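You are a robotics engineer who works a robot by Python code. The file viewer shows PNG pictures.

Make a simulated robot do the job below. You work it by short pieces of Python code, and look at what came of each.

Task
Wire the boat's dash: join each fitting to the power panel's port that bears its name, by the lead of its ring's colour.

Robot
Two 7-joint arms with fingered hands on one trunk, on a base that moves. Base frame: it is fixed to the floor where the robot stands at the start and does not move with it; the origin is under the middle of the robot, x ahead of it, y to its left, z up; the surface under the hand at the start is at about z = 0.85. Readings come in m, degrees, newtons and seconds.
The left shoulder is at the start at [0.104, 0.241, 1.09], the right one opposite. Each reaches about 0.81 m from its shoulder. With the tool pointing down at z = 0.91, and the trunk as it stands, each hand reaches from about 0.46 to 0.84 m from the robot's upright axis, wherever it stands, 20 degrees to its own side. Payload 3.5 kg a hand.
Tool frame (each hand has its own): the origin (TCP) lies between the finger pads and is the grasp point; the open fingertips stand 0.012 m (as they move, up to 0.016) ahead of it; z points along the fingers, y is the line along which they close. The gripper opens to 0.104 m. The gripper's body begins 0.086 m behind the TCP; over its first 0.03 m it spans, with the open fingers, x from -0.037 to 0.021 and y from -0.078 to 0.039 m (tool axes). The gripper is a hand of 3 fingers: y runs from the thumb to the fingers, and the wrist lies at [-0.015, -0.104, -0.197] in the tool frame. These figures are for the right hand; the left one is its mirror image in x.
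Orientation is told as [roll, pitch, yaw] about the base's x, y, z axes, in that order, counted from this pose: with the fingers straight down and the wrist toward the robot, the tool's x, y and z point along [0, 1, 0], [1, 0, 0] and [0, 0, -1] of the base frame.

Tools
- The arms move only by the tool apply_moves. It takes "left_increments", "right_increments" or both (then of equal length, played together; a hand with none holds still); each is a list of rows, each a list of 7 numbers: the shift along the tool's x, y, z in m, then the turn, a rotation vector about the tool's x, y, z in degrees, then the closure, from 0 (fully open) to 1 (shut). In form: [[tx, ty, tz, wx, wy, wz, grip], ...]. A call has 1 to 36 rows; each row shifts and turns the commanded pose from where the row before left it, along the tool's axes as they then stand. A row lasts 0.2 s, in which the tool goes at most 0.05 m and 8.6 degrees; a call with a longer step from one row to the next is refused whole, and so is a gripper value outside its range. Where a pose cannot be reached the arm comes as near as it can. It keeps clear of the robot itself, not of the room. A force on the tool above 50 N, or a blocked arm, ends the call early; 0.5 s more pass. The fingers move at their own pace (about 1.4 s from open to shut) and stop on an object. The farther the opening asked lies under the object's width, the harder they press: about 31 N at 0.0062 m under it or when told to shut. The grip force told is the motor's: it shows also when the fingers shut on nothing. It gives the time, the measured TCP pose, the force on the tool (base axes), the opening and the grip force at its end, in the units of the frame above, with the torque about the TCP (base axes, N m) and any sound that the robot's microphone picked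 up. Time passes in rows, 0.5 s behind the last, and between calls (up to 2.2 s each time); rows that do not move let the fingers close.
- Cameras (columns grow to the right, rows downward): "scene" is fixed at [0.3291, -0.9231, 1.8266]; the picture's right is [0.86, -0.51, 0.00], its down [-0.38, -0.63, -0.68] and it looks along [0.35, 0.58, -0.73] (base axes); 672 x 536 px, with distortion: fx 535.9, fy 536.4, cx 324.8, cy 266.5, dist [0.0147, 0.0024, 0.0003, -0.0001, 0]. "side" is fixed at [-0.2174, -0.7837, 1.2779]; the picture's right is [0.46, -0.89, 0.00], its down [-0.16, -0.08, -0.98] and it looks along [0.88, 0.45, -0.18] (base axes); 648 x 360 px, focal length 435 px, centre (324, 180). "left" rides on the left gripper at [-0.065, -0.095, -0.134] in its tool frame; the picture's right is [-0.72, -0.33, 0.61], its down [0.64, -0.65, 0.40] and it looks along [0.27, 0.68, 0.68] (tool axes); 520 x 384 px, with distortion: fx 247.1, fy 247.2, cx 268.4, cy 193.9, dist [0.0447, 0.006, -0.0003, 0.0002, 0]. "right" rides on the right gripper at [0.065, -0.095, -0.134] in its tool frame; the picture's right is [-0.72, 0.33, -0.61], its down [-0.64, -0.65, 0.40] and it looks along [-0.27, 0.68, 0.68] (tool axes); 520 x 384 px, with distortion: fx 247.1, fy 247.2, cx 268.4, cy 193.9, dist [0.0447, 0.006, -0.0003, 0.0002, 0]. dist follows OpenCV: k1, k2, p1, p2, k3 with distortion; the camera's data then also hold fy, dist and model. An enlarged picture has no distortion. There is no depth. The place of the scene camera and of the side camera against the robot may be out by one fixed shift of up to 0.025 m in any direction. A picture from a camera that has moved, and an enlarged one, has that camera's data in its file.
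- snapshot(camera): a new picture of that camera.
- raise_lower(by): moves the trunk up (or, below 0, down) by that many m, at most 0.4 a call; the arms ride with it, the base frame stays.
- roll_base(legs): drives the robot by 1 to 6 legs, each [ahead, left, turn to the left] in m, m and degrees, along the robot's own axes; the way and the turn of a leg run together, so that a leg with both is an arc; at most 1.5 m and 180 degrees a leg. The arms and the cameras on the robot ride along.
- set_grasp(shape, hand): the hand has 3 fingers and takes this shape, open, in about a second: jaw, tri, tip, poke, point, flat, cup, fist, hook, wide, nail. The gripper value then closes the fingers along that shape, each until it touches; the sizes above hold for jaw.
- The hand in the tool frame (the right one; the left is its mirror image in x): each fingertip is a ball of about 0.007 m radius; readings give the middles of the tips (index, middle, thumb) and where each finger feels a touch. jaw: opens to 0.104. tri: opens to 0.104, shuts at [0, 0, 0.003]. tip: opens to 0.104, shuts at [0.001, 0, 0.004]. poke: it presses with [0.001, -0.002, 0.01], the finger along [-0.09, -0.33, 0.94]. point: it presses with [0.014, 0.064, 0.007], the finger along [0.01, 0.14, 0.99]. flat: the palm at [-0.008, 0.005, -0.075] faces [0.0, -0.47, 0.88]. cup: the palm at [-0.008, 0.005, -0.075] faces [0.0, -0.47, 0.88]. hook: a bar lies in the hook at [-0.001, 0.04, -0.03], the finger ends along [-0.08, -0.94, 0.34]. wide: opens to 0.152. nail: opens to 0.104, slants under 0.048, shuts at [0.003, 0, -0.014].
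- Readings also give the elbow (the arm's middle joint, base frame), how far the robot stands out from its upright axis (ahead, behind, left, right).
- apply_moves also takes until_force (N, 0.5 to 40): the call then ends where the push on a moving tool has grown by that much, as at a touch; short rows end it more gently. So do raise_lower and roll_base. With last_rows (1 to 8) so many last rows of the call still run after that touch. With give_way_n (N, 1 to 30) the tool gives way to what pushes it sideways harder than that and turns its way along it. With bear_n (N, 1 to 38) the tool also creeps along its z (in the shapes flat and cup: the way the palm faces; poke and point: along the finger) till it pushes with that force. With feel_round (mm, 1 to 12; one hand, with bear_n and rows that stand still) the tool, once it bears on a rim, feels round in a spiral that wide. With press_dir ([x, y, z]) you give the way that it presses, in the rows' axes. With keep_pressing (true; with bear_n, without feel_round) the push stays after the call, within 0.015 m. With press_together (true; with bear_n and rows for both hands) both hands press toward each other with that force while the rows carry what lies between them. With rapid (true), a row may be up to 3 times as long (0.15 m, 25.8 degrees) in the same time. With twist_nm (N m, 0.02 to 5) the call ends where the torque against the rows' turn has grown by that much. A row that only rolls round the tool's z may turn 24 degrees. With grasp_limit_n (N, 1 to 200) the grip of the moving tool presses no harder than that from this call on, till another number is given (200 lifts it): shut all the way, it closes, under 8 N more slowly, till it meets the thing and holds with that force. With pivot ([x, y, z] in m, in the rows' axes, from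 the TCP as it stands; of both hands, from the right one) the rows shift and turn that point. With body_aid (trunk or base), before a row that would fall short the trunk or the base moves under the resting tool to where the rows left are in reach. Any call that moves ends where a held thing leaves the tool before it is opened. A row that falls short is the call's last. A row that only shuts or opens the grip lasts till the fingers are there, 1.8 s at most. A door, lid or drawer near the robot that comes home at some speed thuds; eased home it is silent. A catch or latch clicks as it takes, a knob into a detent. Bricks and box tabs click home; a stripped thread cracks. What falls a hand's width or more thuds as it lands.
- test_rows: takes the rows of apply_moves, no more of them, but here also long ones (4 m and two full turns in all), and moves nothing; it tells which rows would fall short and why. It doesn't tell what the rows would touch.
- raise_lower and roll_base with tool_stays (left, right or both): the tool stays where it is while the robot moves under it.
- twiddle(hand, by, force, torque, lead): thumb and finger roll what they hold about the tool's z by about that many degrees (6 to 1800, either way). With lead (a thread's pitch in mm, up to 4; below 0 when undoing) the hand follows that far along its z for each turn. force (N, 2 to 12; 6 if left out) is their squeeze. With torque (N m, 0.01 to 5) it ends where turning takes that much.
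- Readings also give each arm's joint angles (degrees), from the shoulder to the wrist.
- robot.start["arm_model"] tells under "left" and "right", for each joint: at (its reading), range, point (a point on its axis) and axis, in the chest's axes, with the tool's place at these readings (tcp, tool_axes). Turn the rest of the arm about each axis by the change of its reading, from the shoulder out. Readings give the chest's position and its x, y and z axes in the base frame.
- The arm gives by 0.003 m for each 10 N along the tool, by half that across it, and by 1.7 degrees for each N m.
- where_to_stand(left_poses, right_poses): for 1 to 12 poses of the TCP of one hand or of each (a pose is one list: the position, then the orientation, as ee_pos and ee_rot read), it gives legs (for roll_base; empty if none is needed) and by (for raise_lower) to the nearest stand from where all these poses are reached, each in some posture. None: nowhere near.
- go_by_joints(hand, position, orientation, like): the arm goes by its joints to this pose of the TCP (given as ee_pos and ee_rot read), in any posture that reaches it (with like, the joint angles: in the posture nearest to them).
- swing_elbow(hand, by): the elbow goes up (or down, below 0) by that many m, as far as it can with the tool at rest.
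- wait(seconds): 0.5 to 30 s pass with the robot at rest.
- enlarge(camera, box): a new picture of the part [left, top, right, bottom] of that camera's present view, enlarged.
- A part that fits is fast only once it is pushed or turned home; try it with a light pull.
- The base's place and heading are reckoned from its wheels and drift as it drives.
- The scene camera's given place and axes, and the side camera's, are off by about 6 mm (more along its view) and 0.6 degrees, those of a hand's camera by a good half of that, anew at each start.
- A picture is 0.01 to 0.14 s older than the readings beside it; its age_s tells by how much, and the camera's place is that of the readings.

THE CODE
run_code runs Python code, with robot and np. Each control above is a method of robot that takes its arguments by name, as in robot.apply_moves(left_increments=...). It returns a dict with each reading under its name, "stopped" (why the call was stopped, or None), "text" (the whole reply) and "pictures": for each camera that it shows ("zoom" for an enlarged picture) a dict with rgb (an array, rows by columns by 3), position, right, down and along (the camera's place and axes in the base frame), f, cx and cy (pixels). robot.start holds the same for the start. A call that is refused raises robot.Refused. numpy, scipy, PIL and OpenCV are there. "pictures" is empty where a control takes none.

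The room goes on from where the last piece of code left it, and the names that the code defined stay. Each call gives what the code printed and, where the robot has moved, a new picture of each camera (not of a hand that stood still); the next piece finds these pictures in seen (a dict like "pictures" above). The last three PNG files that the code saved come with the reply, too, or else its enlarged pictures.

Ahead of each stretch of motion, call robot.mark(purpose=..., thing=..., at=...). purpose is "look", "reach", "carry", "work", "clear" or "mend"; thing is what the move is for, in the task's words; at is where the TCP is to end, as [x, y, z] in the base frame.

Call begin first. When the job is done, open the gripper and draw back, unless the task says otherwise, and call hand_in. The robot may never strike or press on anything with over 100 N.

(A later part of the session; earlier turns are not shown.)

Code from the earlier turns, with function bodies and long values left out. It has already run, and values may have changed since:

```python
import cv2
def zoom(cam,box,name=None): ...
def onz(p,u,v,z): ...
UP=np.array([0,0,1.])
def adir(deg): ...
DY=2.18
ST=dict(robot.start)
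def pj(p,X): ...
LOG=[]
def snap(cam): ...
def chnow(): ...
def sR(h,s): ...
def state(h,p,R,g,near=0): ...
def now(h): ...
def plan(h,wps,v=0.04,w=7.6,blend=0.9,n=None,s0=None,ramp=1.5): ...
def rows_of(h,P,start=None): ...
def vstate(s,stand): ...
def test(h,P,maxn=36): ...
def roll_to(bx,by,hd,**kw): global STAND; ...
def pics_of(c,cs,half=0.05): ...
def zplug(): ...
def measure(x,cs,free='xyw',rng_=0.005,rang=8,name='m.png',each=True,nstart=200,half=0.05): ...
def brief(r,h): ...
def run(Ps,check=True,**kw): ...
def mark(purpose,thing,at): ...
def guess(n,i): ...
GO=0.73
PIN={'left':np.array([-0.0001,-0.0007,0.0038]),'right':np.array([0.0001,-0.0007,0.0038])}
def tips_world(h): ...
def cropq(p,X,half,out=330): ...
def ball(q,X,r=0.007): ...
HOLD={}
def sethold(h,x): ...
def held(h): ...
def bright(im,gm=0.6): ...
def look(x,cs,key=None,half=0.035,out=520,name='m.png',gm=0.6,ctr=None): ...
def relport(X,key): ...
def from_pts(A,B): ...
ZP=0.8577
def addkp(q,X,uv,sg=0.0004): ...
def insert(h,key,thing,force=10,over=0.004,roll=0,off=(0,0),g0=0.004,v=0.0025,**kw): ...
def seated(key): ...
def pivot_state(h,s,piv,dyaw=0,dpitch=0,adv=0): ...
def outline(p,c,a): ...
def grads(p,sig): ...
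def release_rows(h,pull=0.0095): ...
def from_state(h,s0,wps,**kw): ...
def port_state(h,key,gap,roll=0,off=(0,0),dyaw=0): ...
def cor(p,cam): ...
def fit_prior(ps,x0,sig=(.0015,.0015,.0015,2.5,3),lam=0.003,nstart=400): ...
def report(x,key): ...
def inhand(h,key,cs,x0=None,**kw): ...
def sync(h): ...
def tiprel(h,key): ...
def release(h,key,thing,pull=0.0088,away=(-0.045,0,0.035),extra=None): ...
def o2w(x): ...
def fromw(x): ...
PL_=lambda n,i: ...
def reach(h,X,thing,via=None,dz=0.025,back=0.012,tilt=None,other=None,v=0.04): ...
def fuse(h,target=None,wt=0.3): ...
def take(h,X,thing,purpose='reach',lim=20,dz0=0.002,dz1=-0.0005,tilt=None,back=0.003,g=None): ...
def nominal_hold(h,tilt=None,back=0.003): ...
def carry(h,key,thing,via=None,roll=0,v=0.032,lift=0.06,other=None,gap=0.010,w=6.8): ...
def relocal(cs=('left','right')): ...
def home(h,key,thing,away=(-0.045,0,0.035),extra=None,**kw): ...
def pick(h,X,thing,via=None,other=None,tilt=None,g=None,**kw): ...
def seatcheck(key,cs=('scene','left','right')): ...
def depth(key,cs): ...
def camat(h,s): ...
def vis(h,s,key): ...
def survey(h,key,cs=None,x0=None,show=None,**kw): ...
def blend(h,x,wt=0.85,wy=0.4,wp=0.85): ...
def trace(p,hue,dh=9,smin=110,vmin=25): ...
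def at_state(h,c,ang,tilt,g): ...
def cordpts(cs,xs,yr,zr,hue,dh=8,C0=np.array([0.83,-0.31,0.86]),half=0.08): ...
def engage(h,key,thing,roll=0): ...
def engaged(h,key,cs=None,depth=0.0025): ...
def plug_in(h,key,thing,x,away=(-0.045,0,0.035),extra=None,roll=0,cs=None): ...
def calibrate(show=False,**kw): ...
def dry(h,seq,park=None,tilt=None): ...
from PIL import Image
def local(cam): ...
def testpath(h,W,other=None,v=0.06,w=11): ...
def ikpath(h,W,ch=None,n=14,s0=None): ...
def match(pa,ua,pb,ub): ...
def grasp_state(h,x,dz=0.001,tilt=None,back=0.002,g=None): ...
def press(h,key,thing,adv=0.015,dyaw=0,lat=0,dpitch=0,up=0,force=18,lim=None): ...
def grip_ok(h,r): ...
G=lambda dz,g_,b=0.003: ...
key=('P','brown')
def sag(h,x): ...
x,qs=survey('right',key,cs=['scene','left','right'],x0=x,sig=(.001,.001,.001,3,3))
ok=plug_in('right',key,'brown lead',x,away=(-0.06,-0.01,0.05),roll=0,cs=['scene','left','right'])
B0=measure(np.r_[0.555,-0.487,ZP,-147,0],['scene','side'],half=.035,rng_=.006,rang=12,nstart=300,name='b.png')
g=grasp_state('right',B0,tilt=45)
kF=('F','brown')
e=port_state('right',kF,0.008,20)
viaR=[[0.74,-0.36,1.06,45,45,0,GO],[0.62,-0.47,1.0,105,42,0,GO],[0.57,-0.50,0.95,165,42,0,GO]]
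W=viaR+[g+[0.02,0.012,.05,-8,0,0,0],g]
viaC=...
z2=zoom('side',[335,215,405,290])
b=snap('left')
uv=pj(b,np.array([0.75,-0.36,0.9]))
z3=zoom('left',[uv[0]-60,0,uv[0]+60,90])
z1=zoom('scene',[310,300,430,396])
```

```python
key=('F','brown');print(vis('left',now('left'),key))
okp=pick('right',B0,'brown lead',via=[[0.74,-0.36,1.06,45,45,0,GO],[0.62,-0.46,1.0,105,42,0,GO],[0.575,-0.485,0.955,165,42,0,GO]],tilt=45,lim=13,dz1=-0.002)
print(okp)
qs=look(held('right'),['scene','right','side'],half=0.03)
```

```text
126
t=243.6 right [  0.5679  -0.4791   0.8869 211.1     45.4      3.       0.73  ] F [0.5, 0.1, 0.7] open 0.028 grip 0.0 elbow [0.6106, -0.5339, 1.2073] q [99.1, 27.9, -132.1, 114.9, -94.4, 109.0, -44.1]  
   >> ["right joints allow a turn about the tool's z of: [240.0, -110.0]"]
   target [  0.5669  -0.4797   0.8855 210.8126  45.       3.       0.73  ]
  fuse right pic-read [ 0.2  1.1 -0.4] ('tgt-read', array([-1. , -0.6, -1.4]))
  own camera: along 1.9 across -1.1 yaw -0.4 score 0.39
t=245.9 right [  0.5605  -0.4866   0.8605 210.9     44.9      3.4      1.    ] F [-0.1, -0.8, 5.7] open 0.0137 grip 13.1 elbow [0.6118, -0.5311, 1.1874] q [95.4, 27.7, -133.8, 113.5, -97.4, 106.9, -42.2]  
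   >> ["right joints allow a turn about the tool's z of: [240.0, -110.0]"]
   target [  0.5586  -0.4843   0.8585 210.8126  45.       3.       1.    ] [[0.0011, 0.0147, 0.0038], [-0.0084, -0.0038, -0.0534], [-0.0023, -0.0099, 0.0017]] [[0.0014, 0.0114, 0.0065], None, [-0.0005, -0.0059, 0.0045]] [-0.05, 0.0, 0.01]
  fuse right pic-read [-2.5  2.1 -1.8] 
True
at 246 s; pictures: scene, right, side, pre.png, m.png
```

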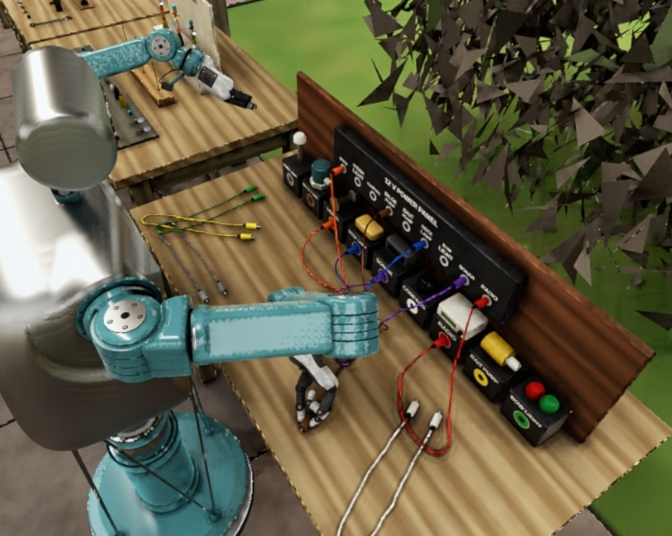

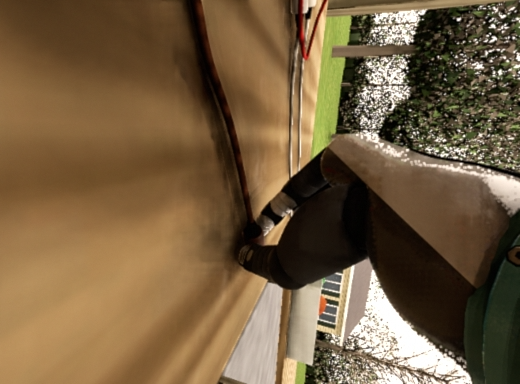

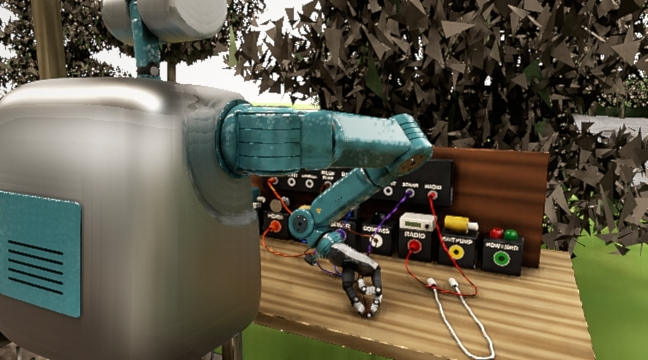

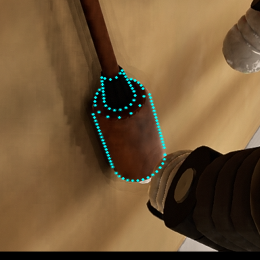

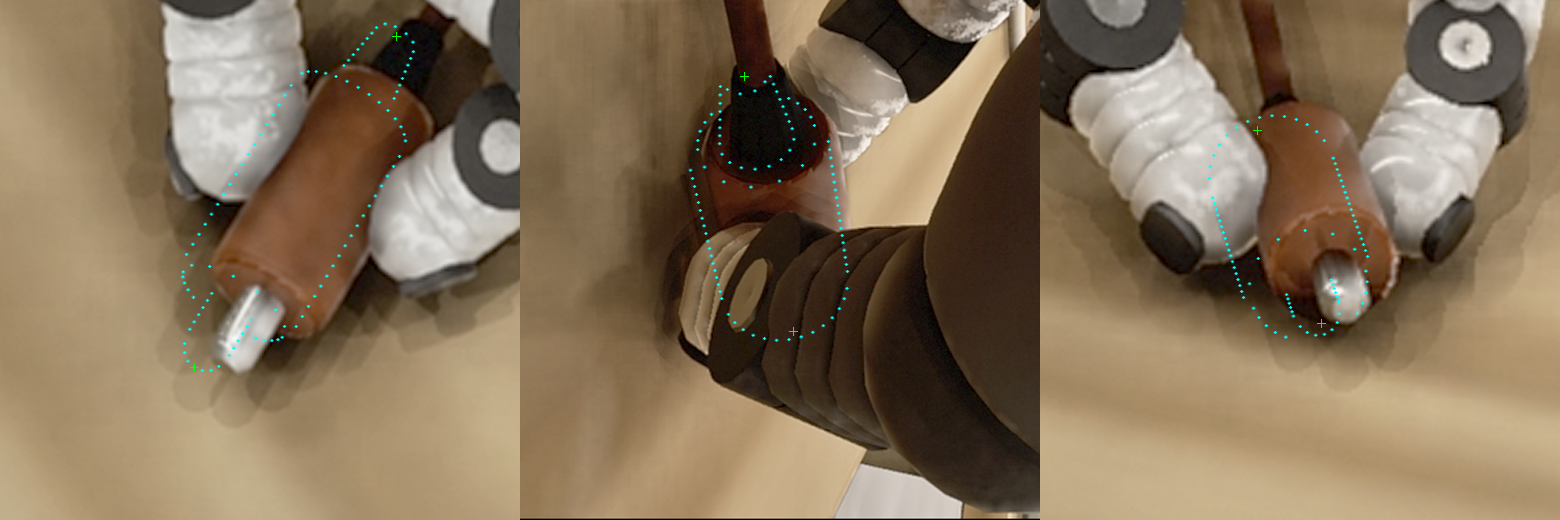

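```python
def centre_hold(h,k=0.7):
    ft=np.array(ST[h+'_fingertips']);c,a=HOLD[h];c=c.copy();c[1]=(1-k)*(-0.0003)+k*((ft[0,1]+ft[2,1])/2+0.0003);HOLD[h]=(c,a)
centre_hold('right')
carry('right',key,'brown lead',lift=.04,gap=.009,roll=20,via=[[0.565,-0.475,0.95,165,45,0,1],[0.60,-0.38,0.995,105,45,0,1],[0.685,-0.15,1.0,45,45,8,1]],v=0.036,w=8.2)
x,qs=survey('right',key,cs=['scene','left','right']);sag('right',x)
```

```text
t=252.6 right [ 0.8357  0.0453  0.8946  3.4    44.9    20.      1.    ] F [-0.1, 0.1, 0.3] open 0.0108 grip 6.8 elbow [0.6036, -0.3458, 1.0983] q [75.3, -7.1, -102.2, 56.4, -12.1, -12.5, 48.6]  
   >> ["right joints allow a turn about the tool's z of: [40.0, -50.0]"]
   target [ 0.8355  0.0439  0.8947  3.1532 45.     20.      1.    ] [[0.0011, 0.0073, 0.002], [-0.008, -0.003, -0.0584], [-0.0007, -0.0048, 0.0015]] None
  fuse right pic-read [-0.6  0.2 -0.2] ('tgt-read', array([-0.2, -1.4,  0.1]))
  local left 6 [ 0.   0.2 -0.2] [-0.01  0.02  0.01]
  no local rings right
  local left 6 [ 0.   0.2 -0.2] [-0.01  0.02  0.01]
  local right 2 [0.2 0.3 0.7] [ 0.04 -0.07 -0.02]
  prior
  tip [-9.   1.  -0.1] cone [-56.    0.1  -0.1] yaw 1.1 pitch -0.1
  fit 0.09
  tip [-7.1  3.6  2. ] cone [-54.    1.1   4.5] yaw 3.0 pitch -3.0
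  pinch -6.6 mm from centre; axis above index 0.8, above thumb 3.5
at 255 s; pictures: scene, right, side, m.png
```

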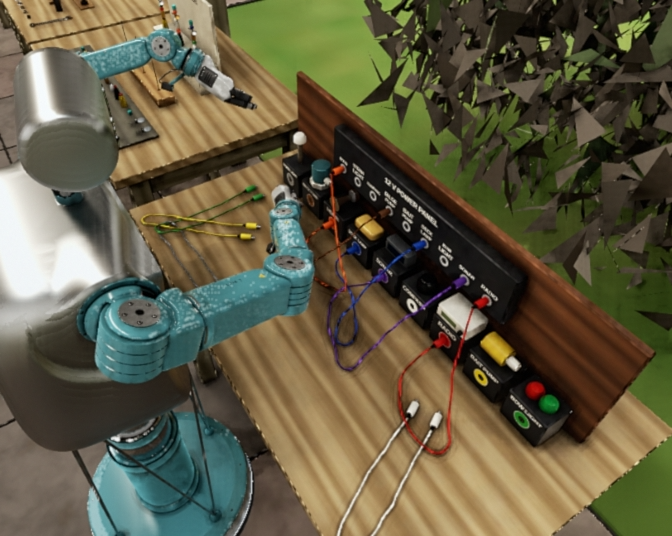

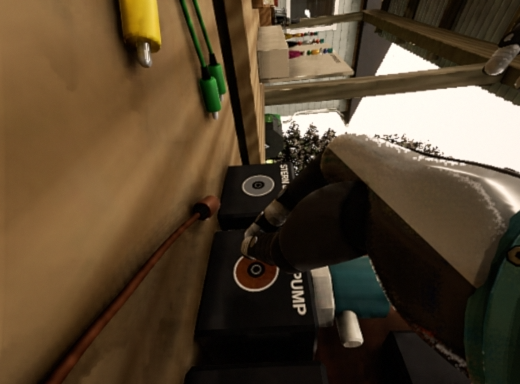

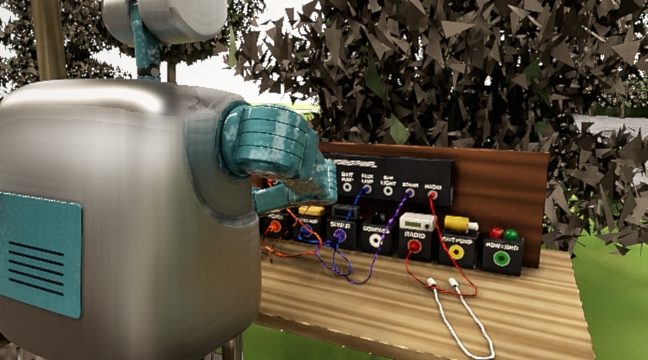

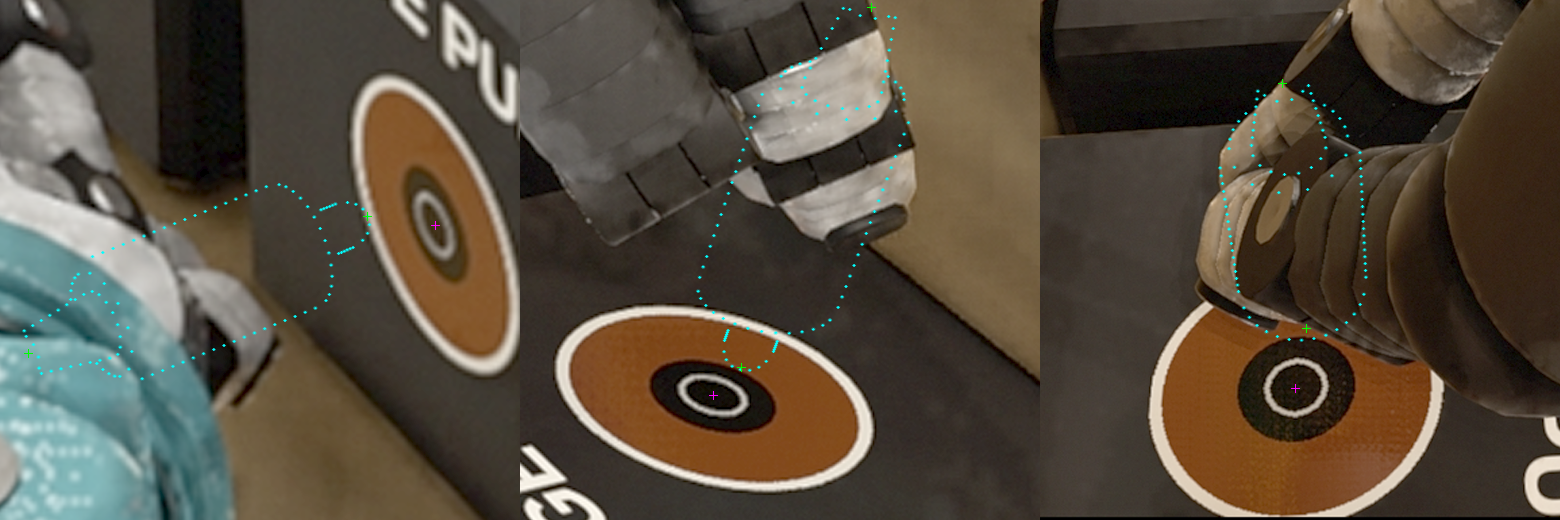

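```python
b=snap('right');c=onz(b,208,207,ZP);c2=onz(b,160,252,0.853);print(c,c2)
ang=np.degrees(np.arctan2(*(c-c2)[1::-1]));print(ang)
X=measure(np.r_[c,ang,0],['scene','left','right'],half=.035,rng_=.008,rang=25,nstart=400,name='b.png')
Image.fromarray(snap('left')['rgb']).save('a.png')
z1=zoom('scene',[270,170,430,330]);Image.fromarray(bright(z1['rgb'],0.7)).save('c.png')
print(LOG[-1]['text'][:1500])
```

```text
[0.8292 0.0789 0.8577] [0.7977 0.011  0.853 ]
65.13040222485633
   scene [ 0.838   0.0706  0.8577 77.5352  0.    ] 0.17
   left [ 0.8272  0.0759  0.8577 60.6749  0.    ] 0.37
   right [ 0.8273  0.0763  0.8577 60.4819  0.    ] 0.33
  all ['scene', 'left', 'right'] [ 0.8271  0.076   0.8577 60.418   0.    ] 0.25
time: 252.6
left_ee_pos: [0.7819, 0.1898, 1.1412]
left_ee_rot: [50.3, 0.1, -85.1]
left_wrist_force: [0.4, -0.3, 0.3]
left_torque: [-0.01, 0.0, -0.02]
left_opening: 0.0251
left_grip_force: 0.1
left_shape: tip
left_fingertips: [[-0.0006, 0.0204, 0.0044], [0.0089, -0.0035, -0.048], [-0.0005, -0.021, 0.0023]]
left_joint angles: [83.0, 82.2, -62.2, 106.8, 112.3, -47.6, -86.1]
left_elbow: [0.3706, 0.3592, 1.2109]
right_ee_pos: [0.8357, 0.0453, 0.8946]
right_ee_rot: [-44.9, -20.0, 93.4]
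right_wrist_force: [-0.1, 0.1, 0.3]
right_torque: [0.0, -0.02, -0.02]
right_opening: 0.0108
right_grip_force: 6.8
right_shape: tip
right_fingertips: [[0.0011, 0.0073, 0.002], [-0.008, -0.003, -0.0584], [-0.0007, -0.0048, 0.0015]]
right_joint angles: [75.3, -7.1, -102.2, 56.4, -12.1, -12.5, 48.6]
right_elbow: [0.6036, -0.3458, 1.0983]
right joints allow a turn about the tool's z of: [40.0, -50.0]
trunk travel left (down, up): [-0.31, 0.444]
robot x, y, heading: [0.2591, -0.1819, 2.1]
stands out: [0.6, 0.24, 0.599, 0.299]
chest position: [0.3017, -0.181, 1.2153]
chest axes: [[0.9922, 0.035, -0.1196], [-0.0352, 0.9994, 0.0], [0.1195, 0.0042, 0.9928]]
at 255 s; pictures: b.png, a.png, c.png
```

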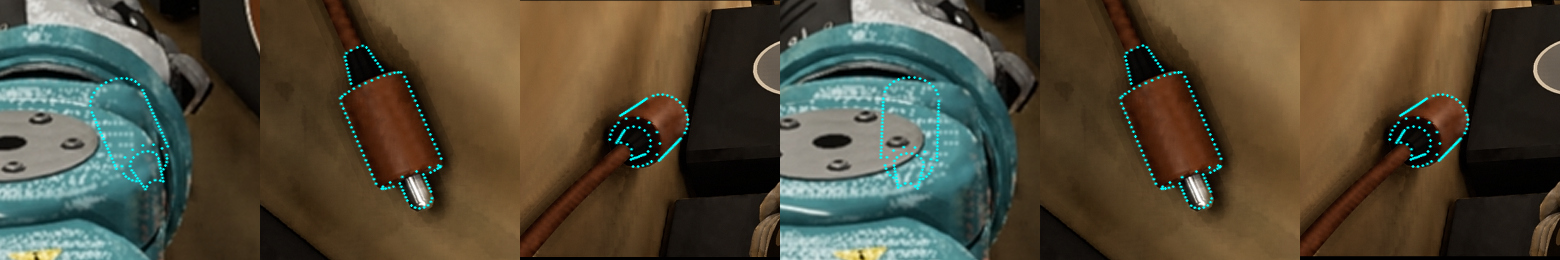

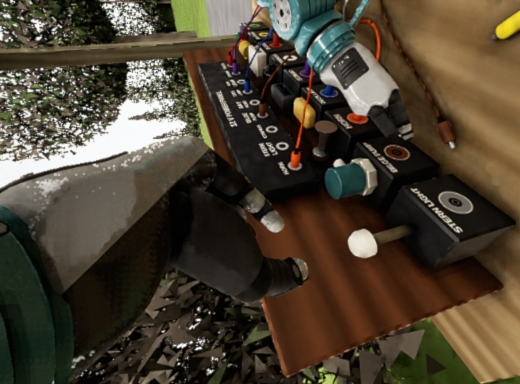

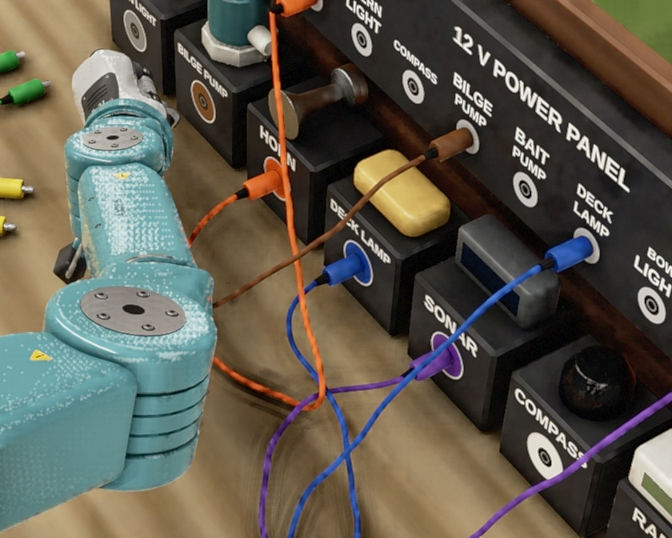

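```python
X=np.array([0.8272,0.076,ZP,60.5,0])
for h in PIN: PIN[h][1]=-0.0018
RP1=np.array([0.76,-0.27,1.09,10,47,0,GO])
for s in([0.76,-0.27,1.09,10,47,0,GO],[0.76,-0.27,1.06,20,47,0,GO],[0.78,-0.2,1.09,10,47,0,GO],[0.76,-0.35,1.06,20,45,0,GO]): print(s,vis('right',s,key))
nominal_hold('left',45);g=grasp_state('left',X,tilt=45);e=port_state('left',key,-0.016,0)
W=[[0.78,0.13,1.05,30,47,0,GO],g+[-.012,-.02,.055,0,0,0,0],g,g+[0,0,.035,0,0,0,0],e+[-.07,0,.01,0,0,0,0],e]
RW=[now('right')+[-.04,-.02,.06,0,0,-5,-.27],[0.77,-0.12,1.05,8,46,5,GO],RP1]
print(testpath('left',W,other=RW+[RP1]*8));ikpath('left',W,n=12)
# hand outline against the boxes
R=sR('left',g)
for nm,v in(('index tip',[0,.028,.004]),('index knuckle',[0,.045,-.04]),('index base',[0,.05,-.08]),('cam',[-.065,-.095,-.134])): print(nm,g[:3]+R@np.array(v))
```

```text
[0.76, -0.27, 1.09, 10, 47, 0, 0.73] 56
[0.76, -0.27, 1.06, 20, 47, 0, 0.73] 28
[0.78, -0.2, 1.09, 10, 47, 0, 0.73] 64
[0.76, -0.35, 1.06, 20, 45, 0, 0.73] 23
every row is in reach
left 
margin 17.966243440184392
[ 0.78  0.17  1.11 13.74 49.14  0.06] [ 36.  55.  -1. 116.  76. -72. -66.]
[ 0.78  0.14  1.06 26.38 47.48  0.01] [ 33.  52. -10. 125.  53. -70. -44.]
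[ 0.79  0.11  1.01 39.04 46.41 -0.89] [ 38.  50. -30. 126.  29. -70. -19.]
[ 0.8   0.07  0.95 51.72 45.58 -2.14] [ 43.  41. -48. 119.   8. -76.   1.]
[ 0.82  0.06  0.9  60.5  45.   -3.  ] [ 39.  31. -49. 108.  -6. -76.   7.]
[ 0.83  0.07  0.89 60.5  45.   -3.  ] [ 37.  31. -46. 106.  -6. -73.   4.]
[ 0.82  0.07  0.9  48.68 45.   -2.39] [ 33.  35. -40. 111.   3. -65.  -8.]
[ 0.81  0.06  0.9  35.95 45.   -1.74] [ 34.  43. -43. 113.  15. -54. -15.]
[ 0.8   0.06  0.9  23.22 45.   -1.08] [ 36.  49. -45. 113.  31. -44. -29.]
[ 0.8   0.05  0.9  10.49 45.   -0.43] [ 39.  54. -48. 110.  52. -36. -51.]
[ 0.81  0.05  0.9   2.17 45.   -0.  ] [ 49.  55. -56. 102.  74. -32. -72.]
[ 0.86  0.05  0.9   2.17 45.   -0.  ] [ 53.  47. -56.  89.  81. -35. -83.]
index tip [0.8522 0.0598 0.8602]
index knuckle [0.8503 0.0252 0.8921]
index base [ 0.8394 -0.0012  0.9207]
cam [ 0.6723 -0.0033  0.9053]
at 255 s; pictures: scene, side
```

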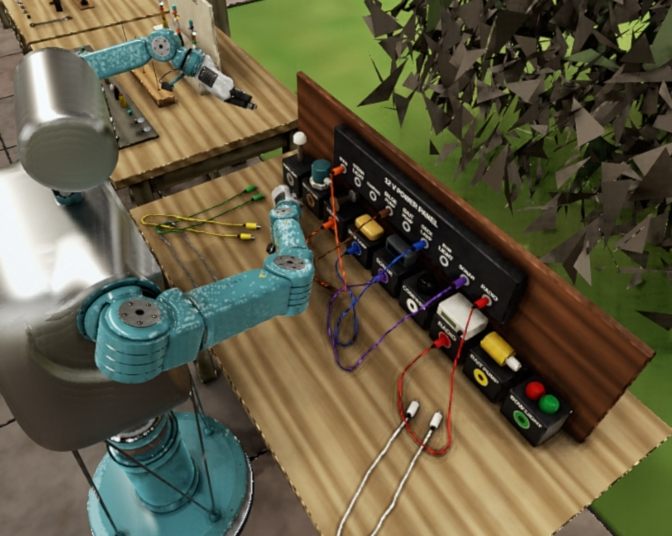

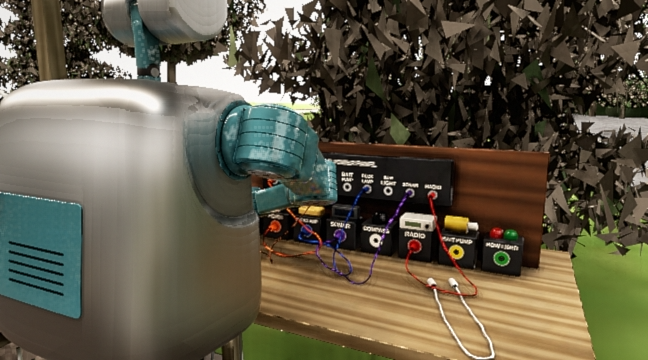

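```python
RP1=np.array([0.76,-0.25,1.09,10,47,0,GO])
PR=list(plan('right',RW[:2]+[RP1],v=0.042,blend=0.8,ramp=2))
gpre=grasp_state('left',X,dz=0.025,back=0.012,tilt=45)
PLf=[now('left')]*4+list(plan('left',[[0.78,0.13,1.05,30,47,0,GO],gpre+np.r_[-adir(X[3])*.012+UP*.03,0,0,0,0],gpre],v=0.04,blend=0.8,ramp=2))
n=max(len(PR),len(PLf));PR+=[PR[-1]]*(n-len(PR));PLf+=[PLf[-1]]*(n-len(PLf))
mark('mend','brown lead',grasp_state('left',X,tilt=45));r=run({'right':np.array(PR),'left':np.array(PLf)});fuse('left',gpre);fuse('right',RP1)
relocal()
Xn=measure(X,['scene','left','right'],half=.035,rng_=.004,rang=8,nstart=150,name='b.png')
```

```text
t=258.0 right [ 0.7588 -0.2516  1.0911  9.7    47.2     0.5     0.73  ] F [0.8, 0.2, 0.0] open 0.0274 grip 0.1 elbow [0.5252, -0.5984, 1.3643] q [140.6, 40.7, -138.0, 125.3, 38.2, -10.6, 17.0]  
   >> ["left joints allow a turn about the tool's z of: [200.0, -170.0]", "right joints allow a turn about the tool's z of: [160.0, 0.0]"]
t=258.0 left [ 0.8196  0.0613  0.8858 60.6    44.9    -3.      0.73  ] F [0.0, 0.1, 0.3] open 0.0251 grip 0.1 elbow [0.5096, 0.2353, 1.0638] q [58.5, 39.2, -76.7, 105.6, 1.2, -74.9, 28.3]  
   >> ["left joints allow a turn about the tool's z of: [200.0, -170.0]", "right joints allow a turn about the tool's z of: [160.0, 0.0]"]
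  fuse left pic-read [ 1.4 -0.7 -1. ] ('tgt-read', array([ 1.8,  1.2, -0.3]))
  fuse right pic-read [0.8 0.2 0.5] ('tgt-read', array([ 1.2,  1.6, -1.1]))
  local left 2 [-0.1 -0.1  0.4] [-0.04 -0.07 -0.02]
  local right 3 [-0.5 -0.7 -0.2] [0.03 0.11 0.01]
   scene [ 0.8302  0.0733  0.8577 44.9013  0.    ] 0.18
   left [ 0.8278  0.0764  0.8577 60.6647  0.    ] 0.37
   right [ 0.8273  0.0762  0.8577 60.3615  0.    ] 0.3
  all ['scene', 'left', 'right'] [ 0.8274  0.0761  0.8577 60.4223  0.    ] 0.26
at 258 s; pictures: scene, right, left, side, b.png
```

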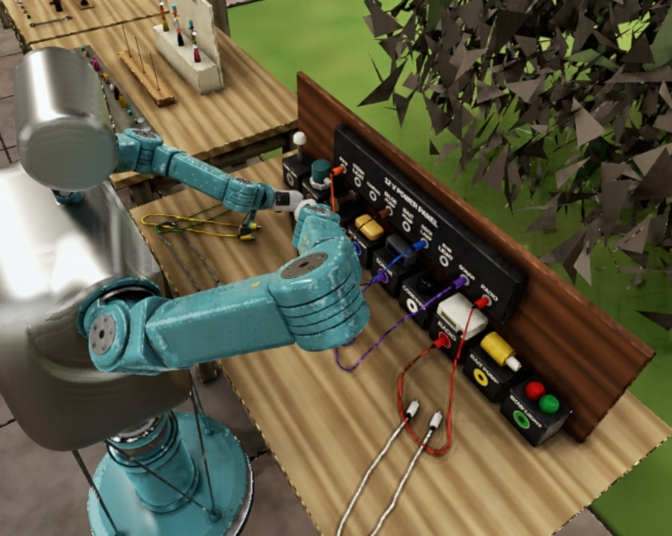

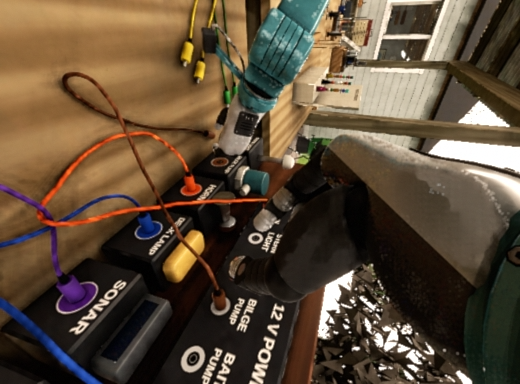

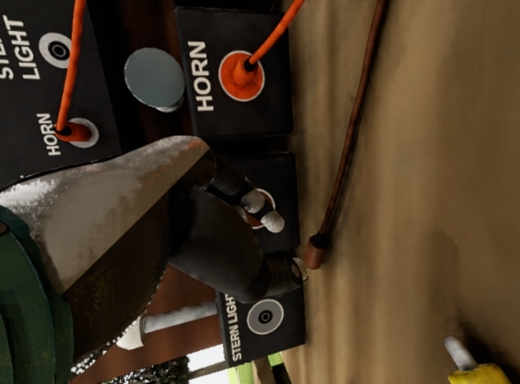

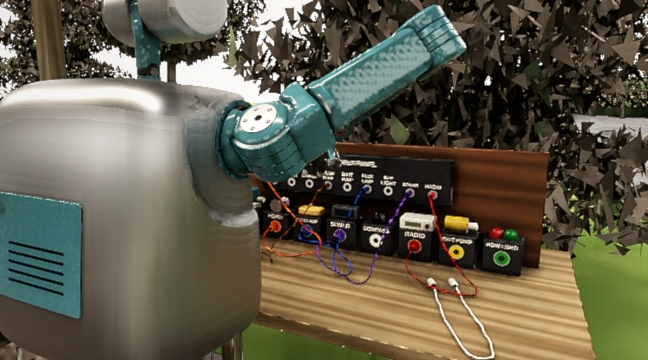

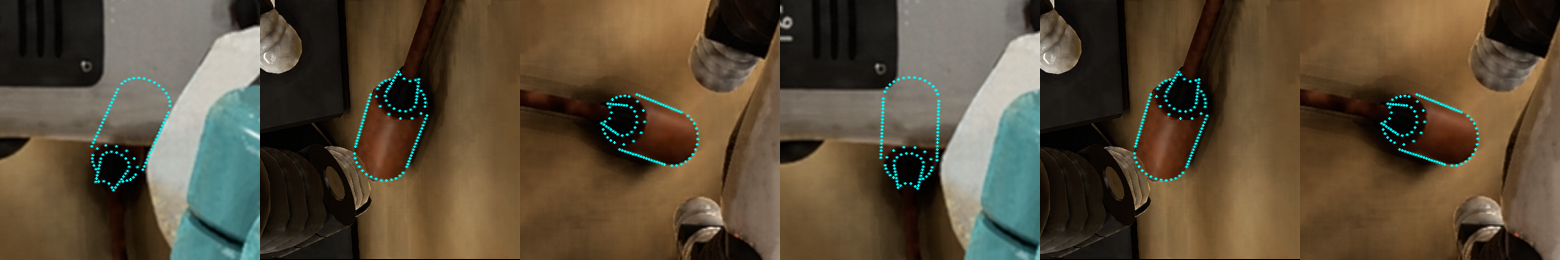

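```python
X=np.array([0.8274,0.0762,ZP,60.5,0])
r=take('left',X,'brown lead',purpose='mend',lim=13,dz1=-0.002,tilt=45);fuse('left');nominal_hold('left',45);centre_hold('left')
if grip_ok('left',r):
    e=port_state('left',key,0.008,0,dyaw=-1);s=now('left')
    P=plan('left',[s+[-.002,-.002,.025,-4,0,0,0],e+np.r_[-adir(DY)*.022,8,0,0,0],e],v=0.02,w=6.5,blend=0.8,ramp=2.5)
    mark('carry','brown lead',e);r=run({'left':P});print(e,r['left_fingertips'],r.get('left_touch'));fuse('left',e)
    x,qs=survey('left',key,cs=['scene','left','right']);sag('left',x)
```

```text
t=260.2 left [ 0.8264  0.0697  0.8605 60.7    45.1    -3.1     1.    ] F [0.6, 0.5, 3.5] open 0.0133 grip 12.9 elbow [0.503, 0.236, 1.0535] q [56.3, 39.1, -77.1, 101.4, -1.5, -70.4, 29.7]  
   >> ["left joints allow a turn about the tool's z of: [150.0, -150.0]"]
   target [ 0.8261  0.0705  0.8585 60.5    45.     -3.      1.    ] [[-0.0018, 0.0099, 0.0034], [0.0081, -0.0032, -0.0516], [0.0014, -0.0144, 0.0018]] [[-0.0021, 0.0068, 0.0051], None, [0.0002, -0.0091, 0.0034]] [0.04, -0.07, 0.0]
  fuse left pic-read [ 0.2  0.1 -0.6] 
t=263.1 left [ 0.834   0.0479  0.8935  1.     44.7    -0.4     1.    ] F [0.6, 0.3, -0.4] open 0.0141 grip 5.8 elbow [0.5279, 0.2745, 1.2156] q [103.1, 47.5, -133.4, 94.4, 58.6, 5.5, -27.3]  
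   >> ["left joints allow a turn about the tool's z of: [10.0, 0.0]"]
[ 0.8362  0.0465  0.8954  1.1678 45.      0.      1.    ] [[-0.0017, 0.0111, 0.004], [0.0085, -0.0019, -0.0592], [0.0004, -0.0144, 0.002]] [[-0.0016, 0.0066, 0.0038], None, [0.0, -0.0079, 0.0036]]
  fuse left pic-read [ 1.4 -0.6 -0.1] ('tgt-read', array([ 2.2, -1.4,  1.9]))
  local left 2 [-0.   0.3  0.2] [-0.02 -0.    0.  ]
  local right 3 [-0.4 -0.7 -0.2] [0.03 0.11 0.01]
  prior
  tip [-8.9  0.7 -1.5] cone [-55.9   1.6  -1.4] yaw -1.1 pitch -0.2
  fit 0.19
  tip [-9.   0.8 -1.4] cone [-56.   -0.1  -2.6] yaw 1.2 pitch 1.4
  pinch -3.9 mm from centre; axis above index 0.1, above thumb -2.7
at 263 s; pictures: scene, left, side, m.png
```

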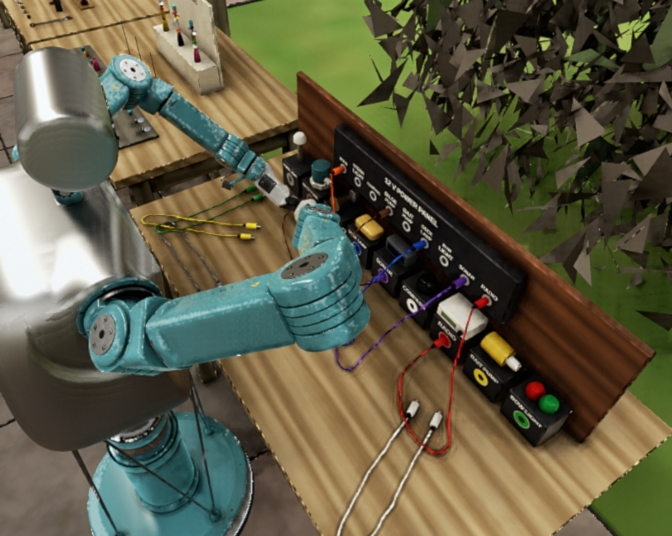

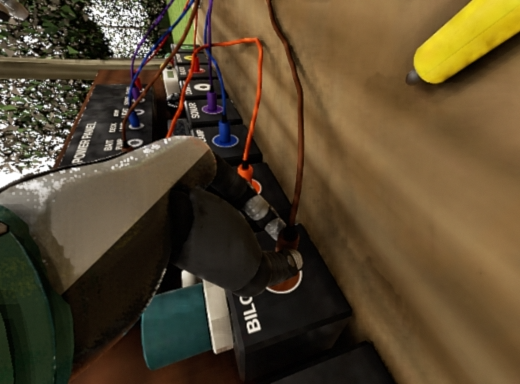

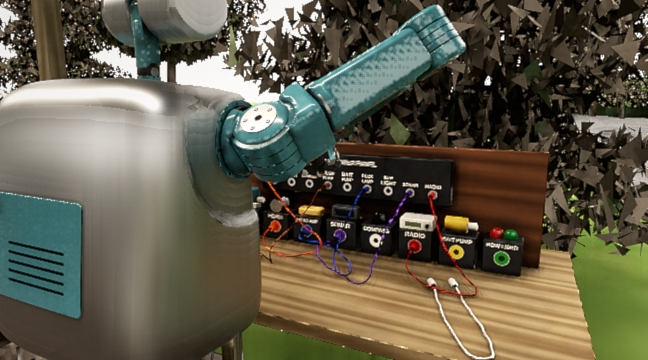

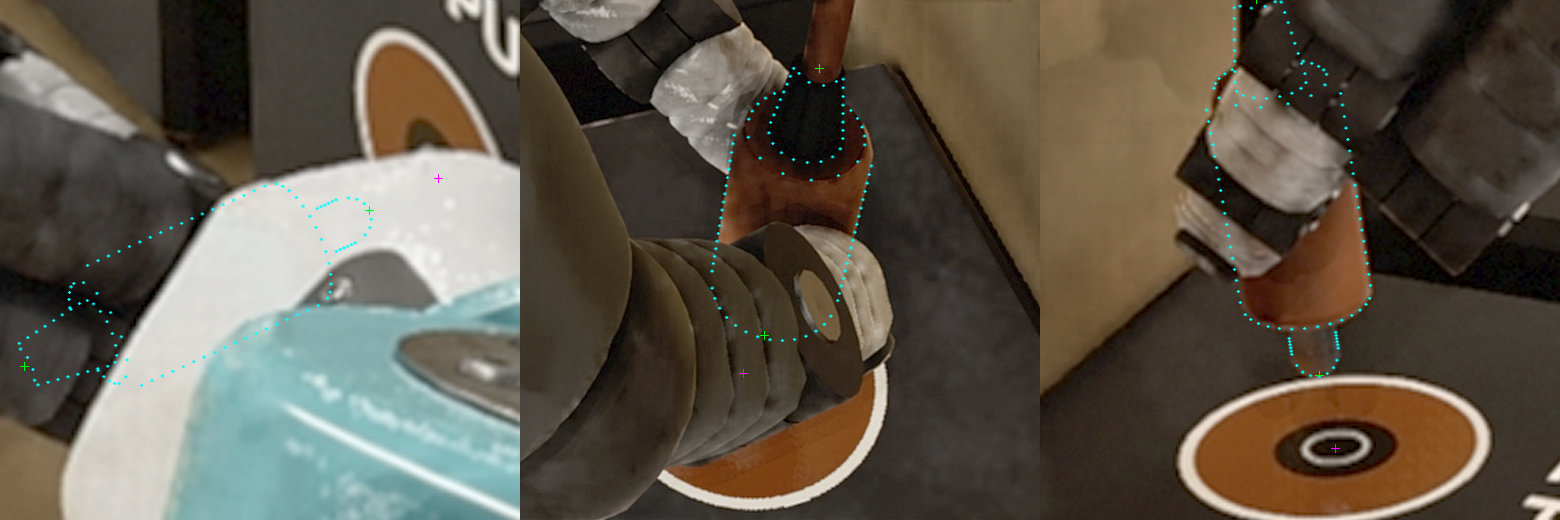

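```python
fuse('left');x,qs=survey('left',key,cs=['left','right'],x0=x,sig=(.001,.001,.001,3,3))
ok=plug_in('left',key,'brown lead',x,away=(-0.05,0.02,0.07),roll=0,cs=['left','right']);print(ok)
if ok: relocal();depth(key,['left','right']);seatcheck(key)
```

```text
fuse left pic-read [ 0.2  0.1 -0.6] 
  local left 2 [-0.   0.3  0.2] [-0.02 -0.    0.  ]
  local right 3 [-0.4 -0.7 -0.2] [0.03 0.11 0.01]
  prior
  tip [-9.   0.8 -1.4] cone [-56.   -0.1  -2.6] yaw 1.2 pitch 1.4
  fit 0.25
  tip [-9.1  1.  -1.4] cone [-56.   -0.1  -2.5] yaw 1.3 pitch 1.4
  tip [-9.   0.9 -1.5] cone [-56.    1.1  -2.4] yaw -0.2 pitch 1.1
t=265.2 left [ 0.8476  0.0472  0.8959 -0.1    43.6     0.2     1.    ] F [-3.1, -0.5, -0.1] open 0.0129 grip 11.0 elbow [0.5441, 0.2586, 1.2387] q [108.1, 41.8, -141.8, 90.5, 57.9, 11.0, -20.6]  
   >> ["left joints allow a turn about the tool's z of: [10.0, -10.0]"]
tip rel. port [ 3.2 -0.2  0.1] [[-0.0011, 0.0097, 0.0031], [0.0085, -0.0019, -0.0592], [0.0011, -0.0135, 0.0013]] [0.0, 0.0, 0.03]
  local left 2 [-0.4  0.1  0.5] [-0.02 -0.12 -0.06]
  local right 3 [-0.4 -0.6 -0.2] [0.02 0.11 0.01]
  prior
  tip [ 2.5 -0.   0. ] cone [-44.5  -0.    0. ] yaw 0.0 pitch 0.0
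  fit 0.20
  tip [1.5 0.8 0.2] cone [-45.4   1.9  -1. ] yaw -1.4 pitch 1.5
t=267.1 left [ 0.8576  0.0477  0.8977 -1.6    42.5     0.1     1.    ] F [-12.9, -0.5, 1.4] open 0.011 grip 14.4 elbow [0.5506, 0.2452, 1.2399] q [107.7, 39.4, -142.0, 85.3, 40.0, 14.4, -1.0]  
   >> ["left joints allow a turn about the tool's z of: [220.0, -20.0]", 'heard: snap']
[0.01, 0.06, 0.04] [[-0.0011, 0.0097, 0.0031], [0.0085, -0.0019, -0.0592], [-0.0013, -0.013, 0.0023]] [[-0.0016, 0.0059, 0.0046], None, [-0.0007, -0.0081, 0.0043]]
t=269.8 left [ 0.8055  0.0673  0.968  -1.4    42.7     0.1     0.73  ] F [0.6, -0.5, 0.7] open 0.0296 grip 0.1 elbow [0.4925, 0.2926, 1.2879] q [125.3, 51.7, -147.8, 104.8, 13.6, 8.7, 23.5]  
   >> ["left joints allow a turn about the tool's z of: [0.0, -230.0]"]
  fuse left pic-read [-0.4  0.6 -1.1] 
True
  local left 2 [0.5 0.3 0. ] [ 0.02 -0.04  0.07]
  local right 3 [-0.3 -0.6 -0.2] [0.03 0.1  0.02]
('F', 'brown') ['left', 'right'] 0.36  tip [9.1 0.1 0.1] cone [-37.9   0.3  -0. ] yaw -0.3 pitch 0.2
at 270 s; pictures: scene, left, side, m.png, seat.png
```

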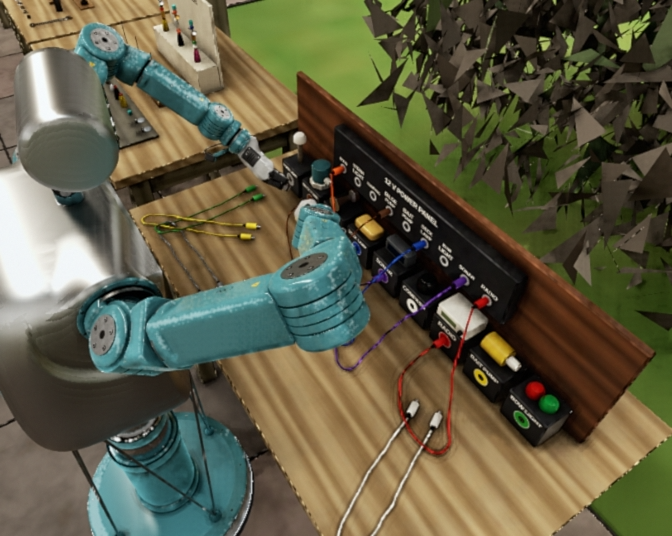

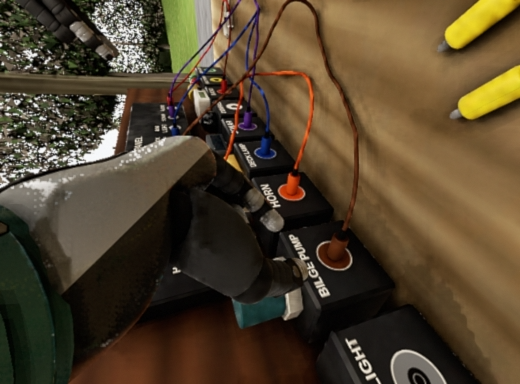

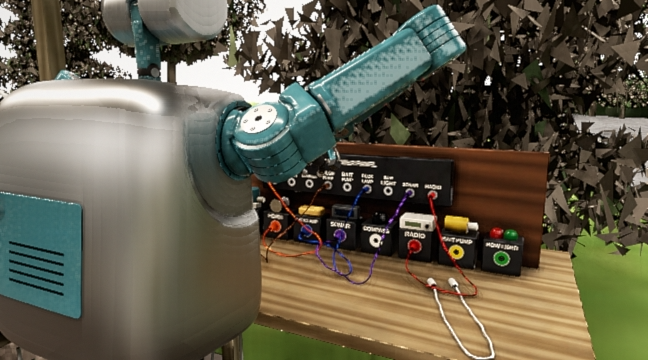

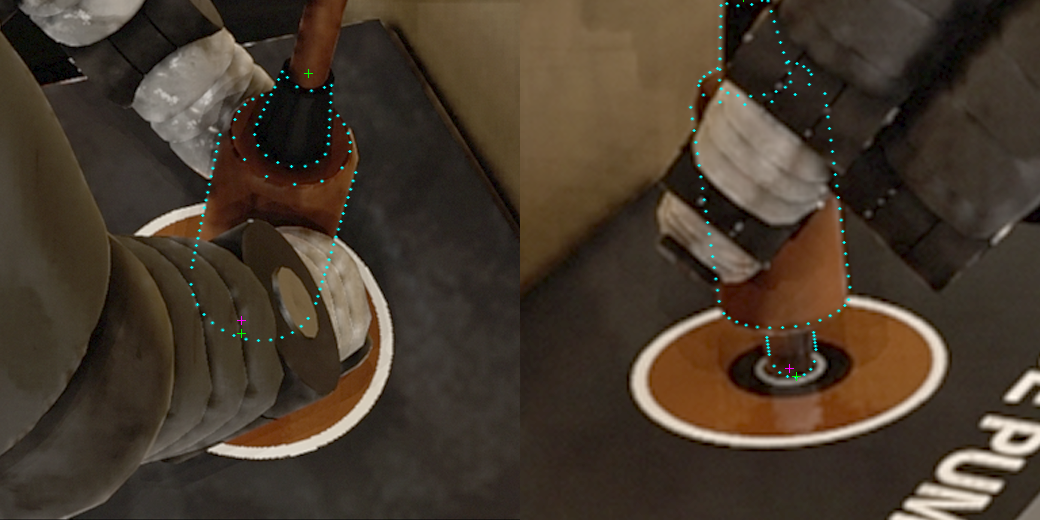

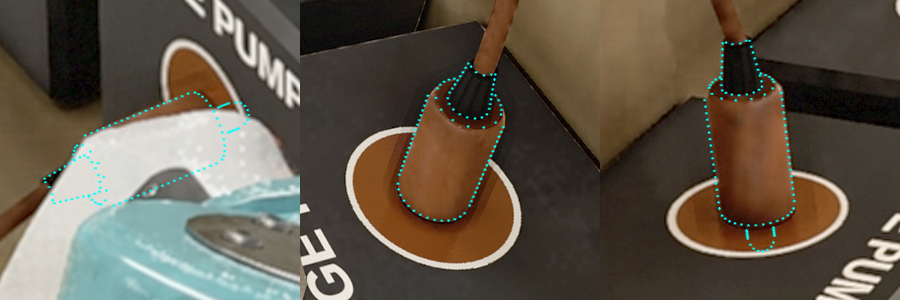

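```python
b=snap('scene')
W0=measure(np.r_[onz(b,414,409,ZP),33,0],['scene','side'],half=.035,rng_=.006,rang=15,nstart=300,name='a.png')
W1=measure(np.r_[onz(b,435,419,ZP),30,0],['scene','side'],half=.035,rng_=.006,rang=15,nstart=300,name='b.png')
zs=cor(zoom('scene',[370,290,530,470]),'scene');zd=cor(zoom('side',[390,180,500,310]),'side')
print(zs['rgb'].shape,zd['rgb'].shape)
Image.fromarray(np.hstack([zs['rgb'],cv2.resize(zd['rgb'],None,fx=536/360,fy=536/360)])).save('c.png')
for s in([0.78,0.05,1.14,5,50,0,GO],[0.76,0.03,1.12,0,50,0,GO],[0.78,0.10,1.14,5,50,0,GO]): print(s,vis('left',s,('F','white')),vis('left',s,('P','white')))
```

```text
scene [ 0.7528 -0.5719  0.8577 28.752   0.    ] 0.54
   side [ 0.7529 -0.572   0.8577 29.2301  0.    ] 0.5
  all ['scene', 'side'] [ 0.7528 -0.572   0.8577 28.8967  0.    ] 0.52
   scene [ 0.7766 -0.6153  0.8577 28.514   0.    ] 0.51
   side [ 0.7764 -0.6154  0.8577 28.5082  0.    ] 0.56
  all ['scene', 'side'] [ 0.7766 -0.6153  0.8577 28.4731  0.    ] 0.54
(538, 672, 3) (360, 648, 3)
Traceback (most recent call last):
  File "code127", line 6, in <module>
    Image.fromarray(np.hstack([zs['rgb'],cv2.resize(zd['rgb'],None,fx=536/360,fy=536/360)])).save('c.png')
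                    ~~~~~~~~~^^^^^^^^^^^^^^^^^^^^^^^^^^^^^^^^^^^^^^^^^^^^^^^^^^^^^^^^^^^^^^
ValueError: all the input array dimensions except for the concatenation axis must match exactly, but along dimension 0, the array at index 0 has size 538 and the array at index 1 has size 536
at 270 s; pictures: a.png, b.png
```

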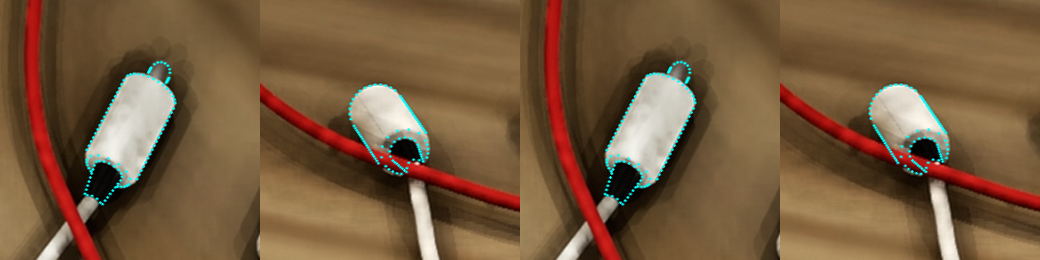

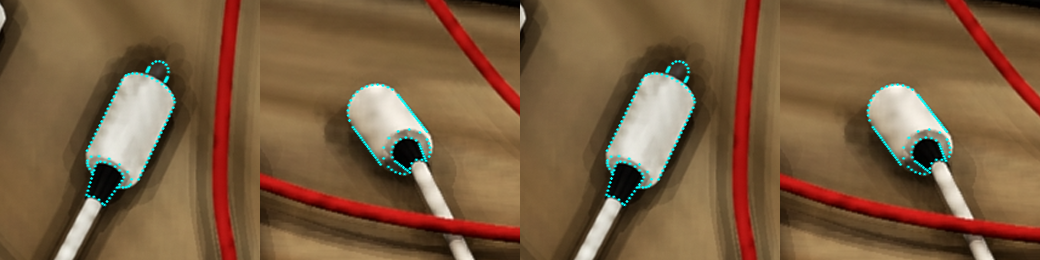

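```python
Image.fromarray(zs['rgb']).save('a.png');Image.fromarray(zd['rgb']).save('b.png')
for s in([0.78,0.05,1.14,5,50,0,GO],[0.76,0.03,1.12,0,50,0,GO],[0.78,0.10,1.14,5,50,0,GO]): print(s,vis('left',s,('F','white')),vis('left',s,('P','white')))
```

```text
[0.78, 0.05, 1.14, 5, 50, 0, 0.73] 114 36
[0.76, 0.03, 1.12, 0, 50, 0, 0.73] 88 10
[0.78, 0.1, 1.14, 5, 50, 0, 0.73] 115 42
at 270 s; pictures: a.png, b.png
```

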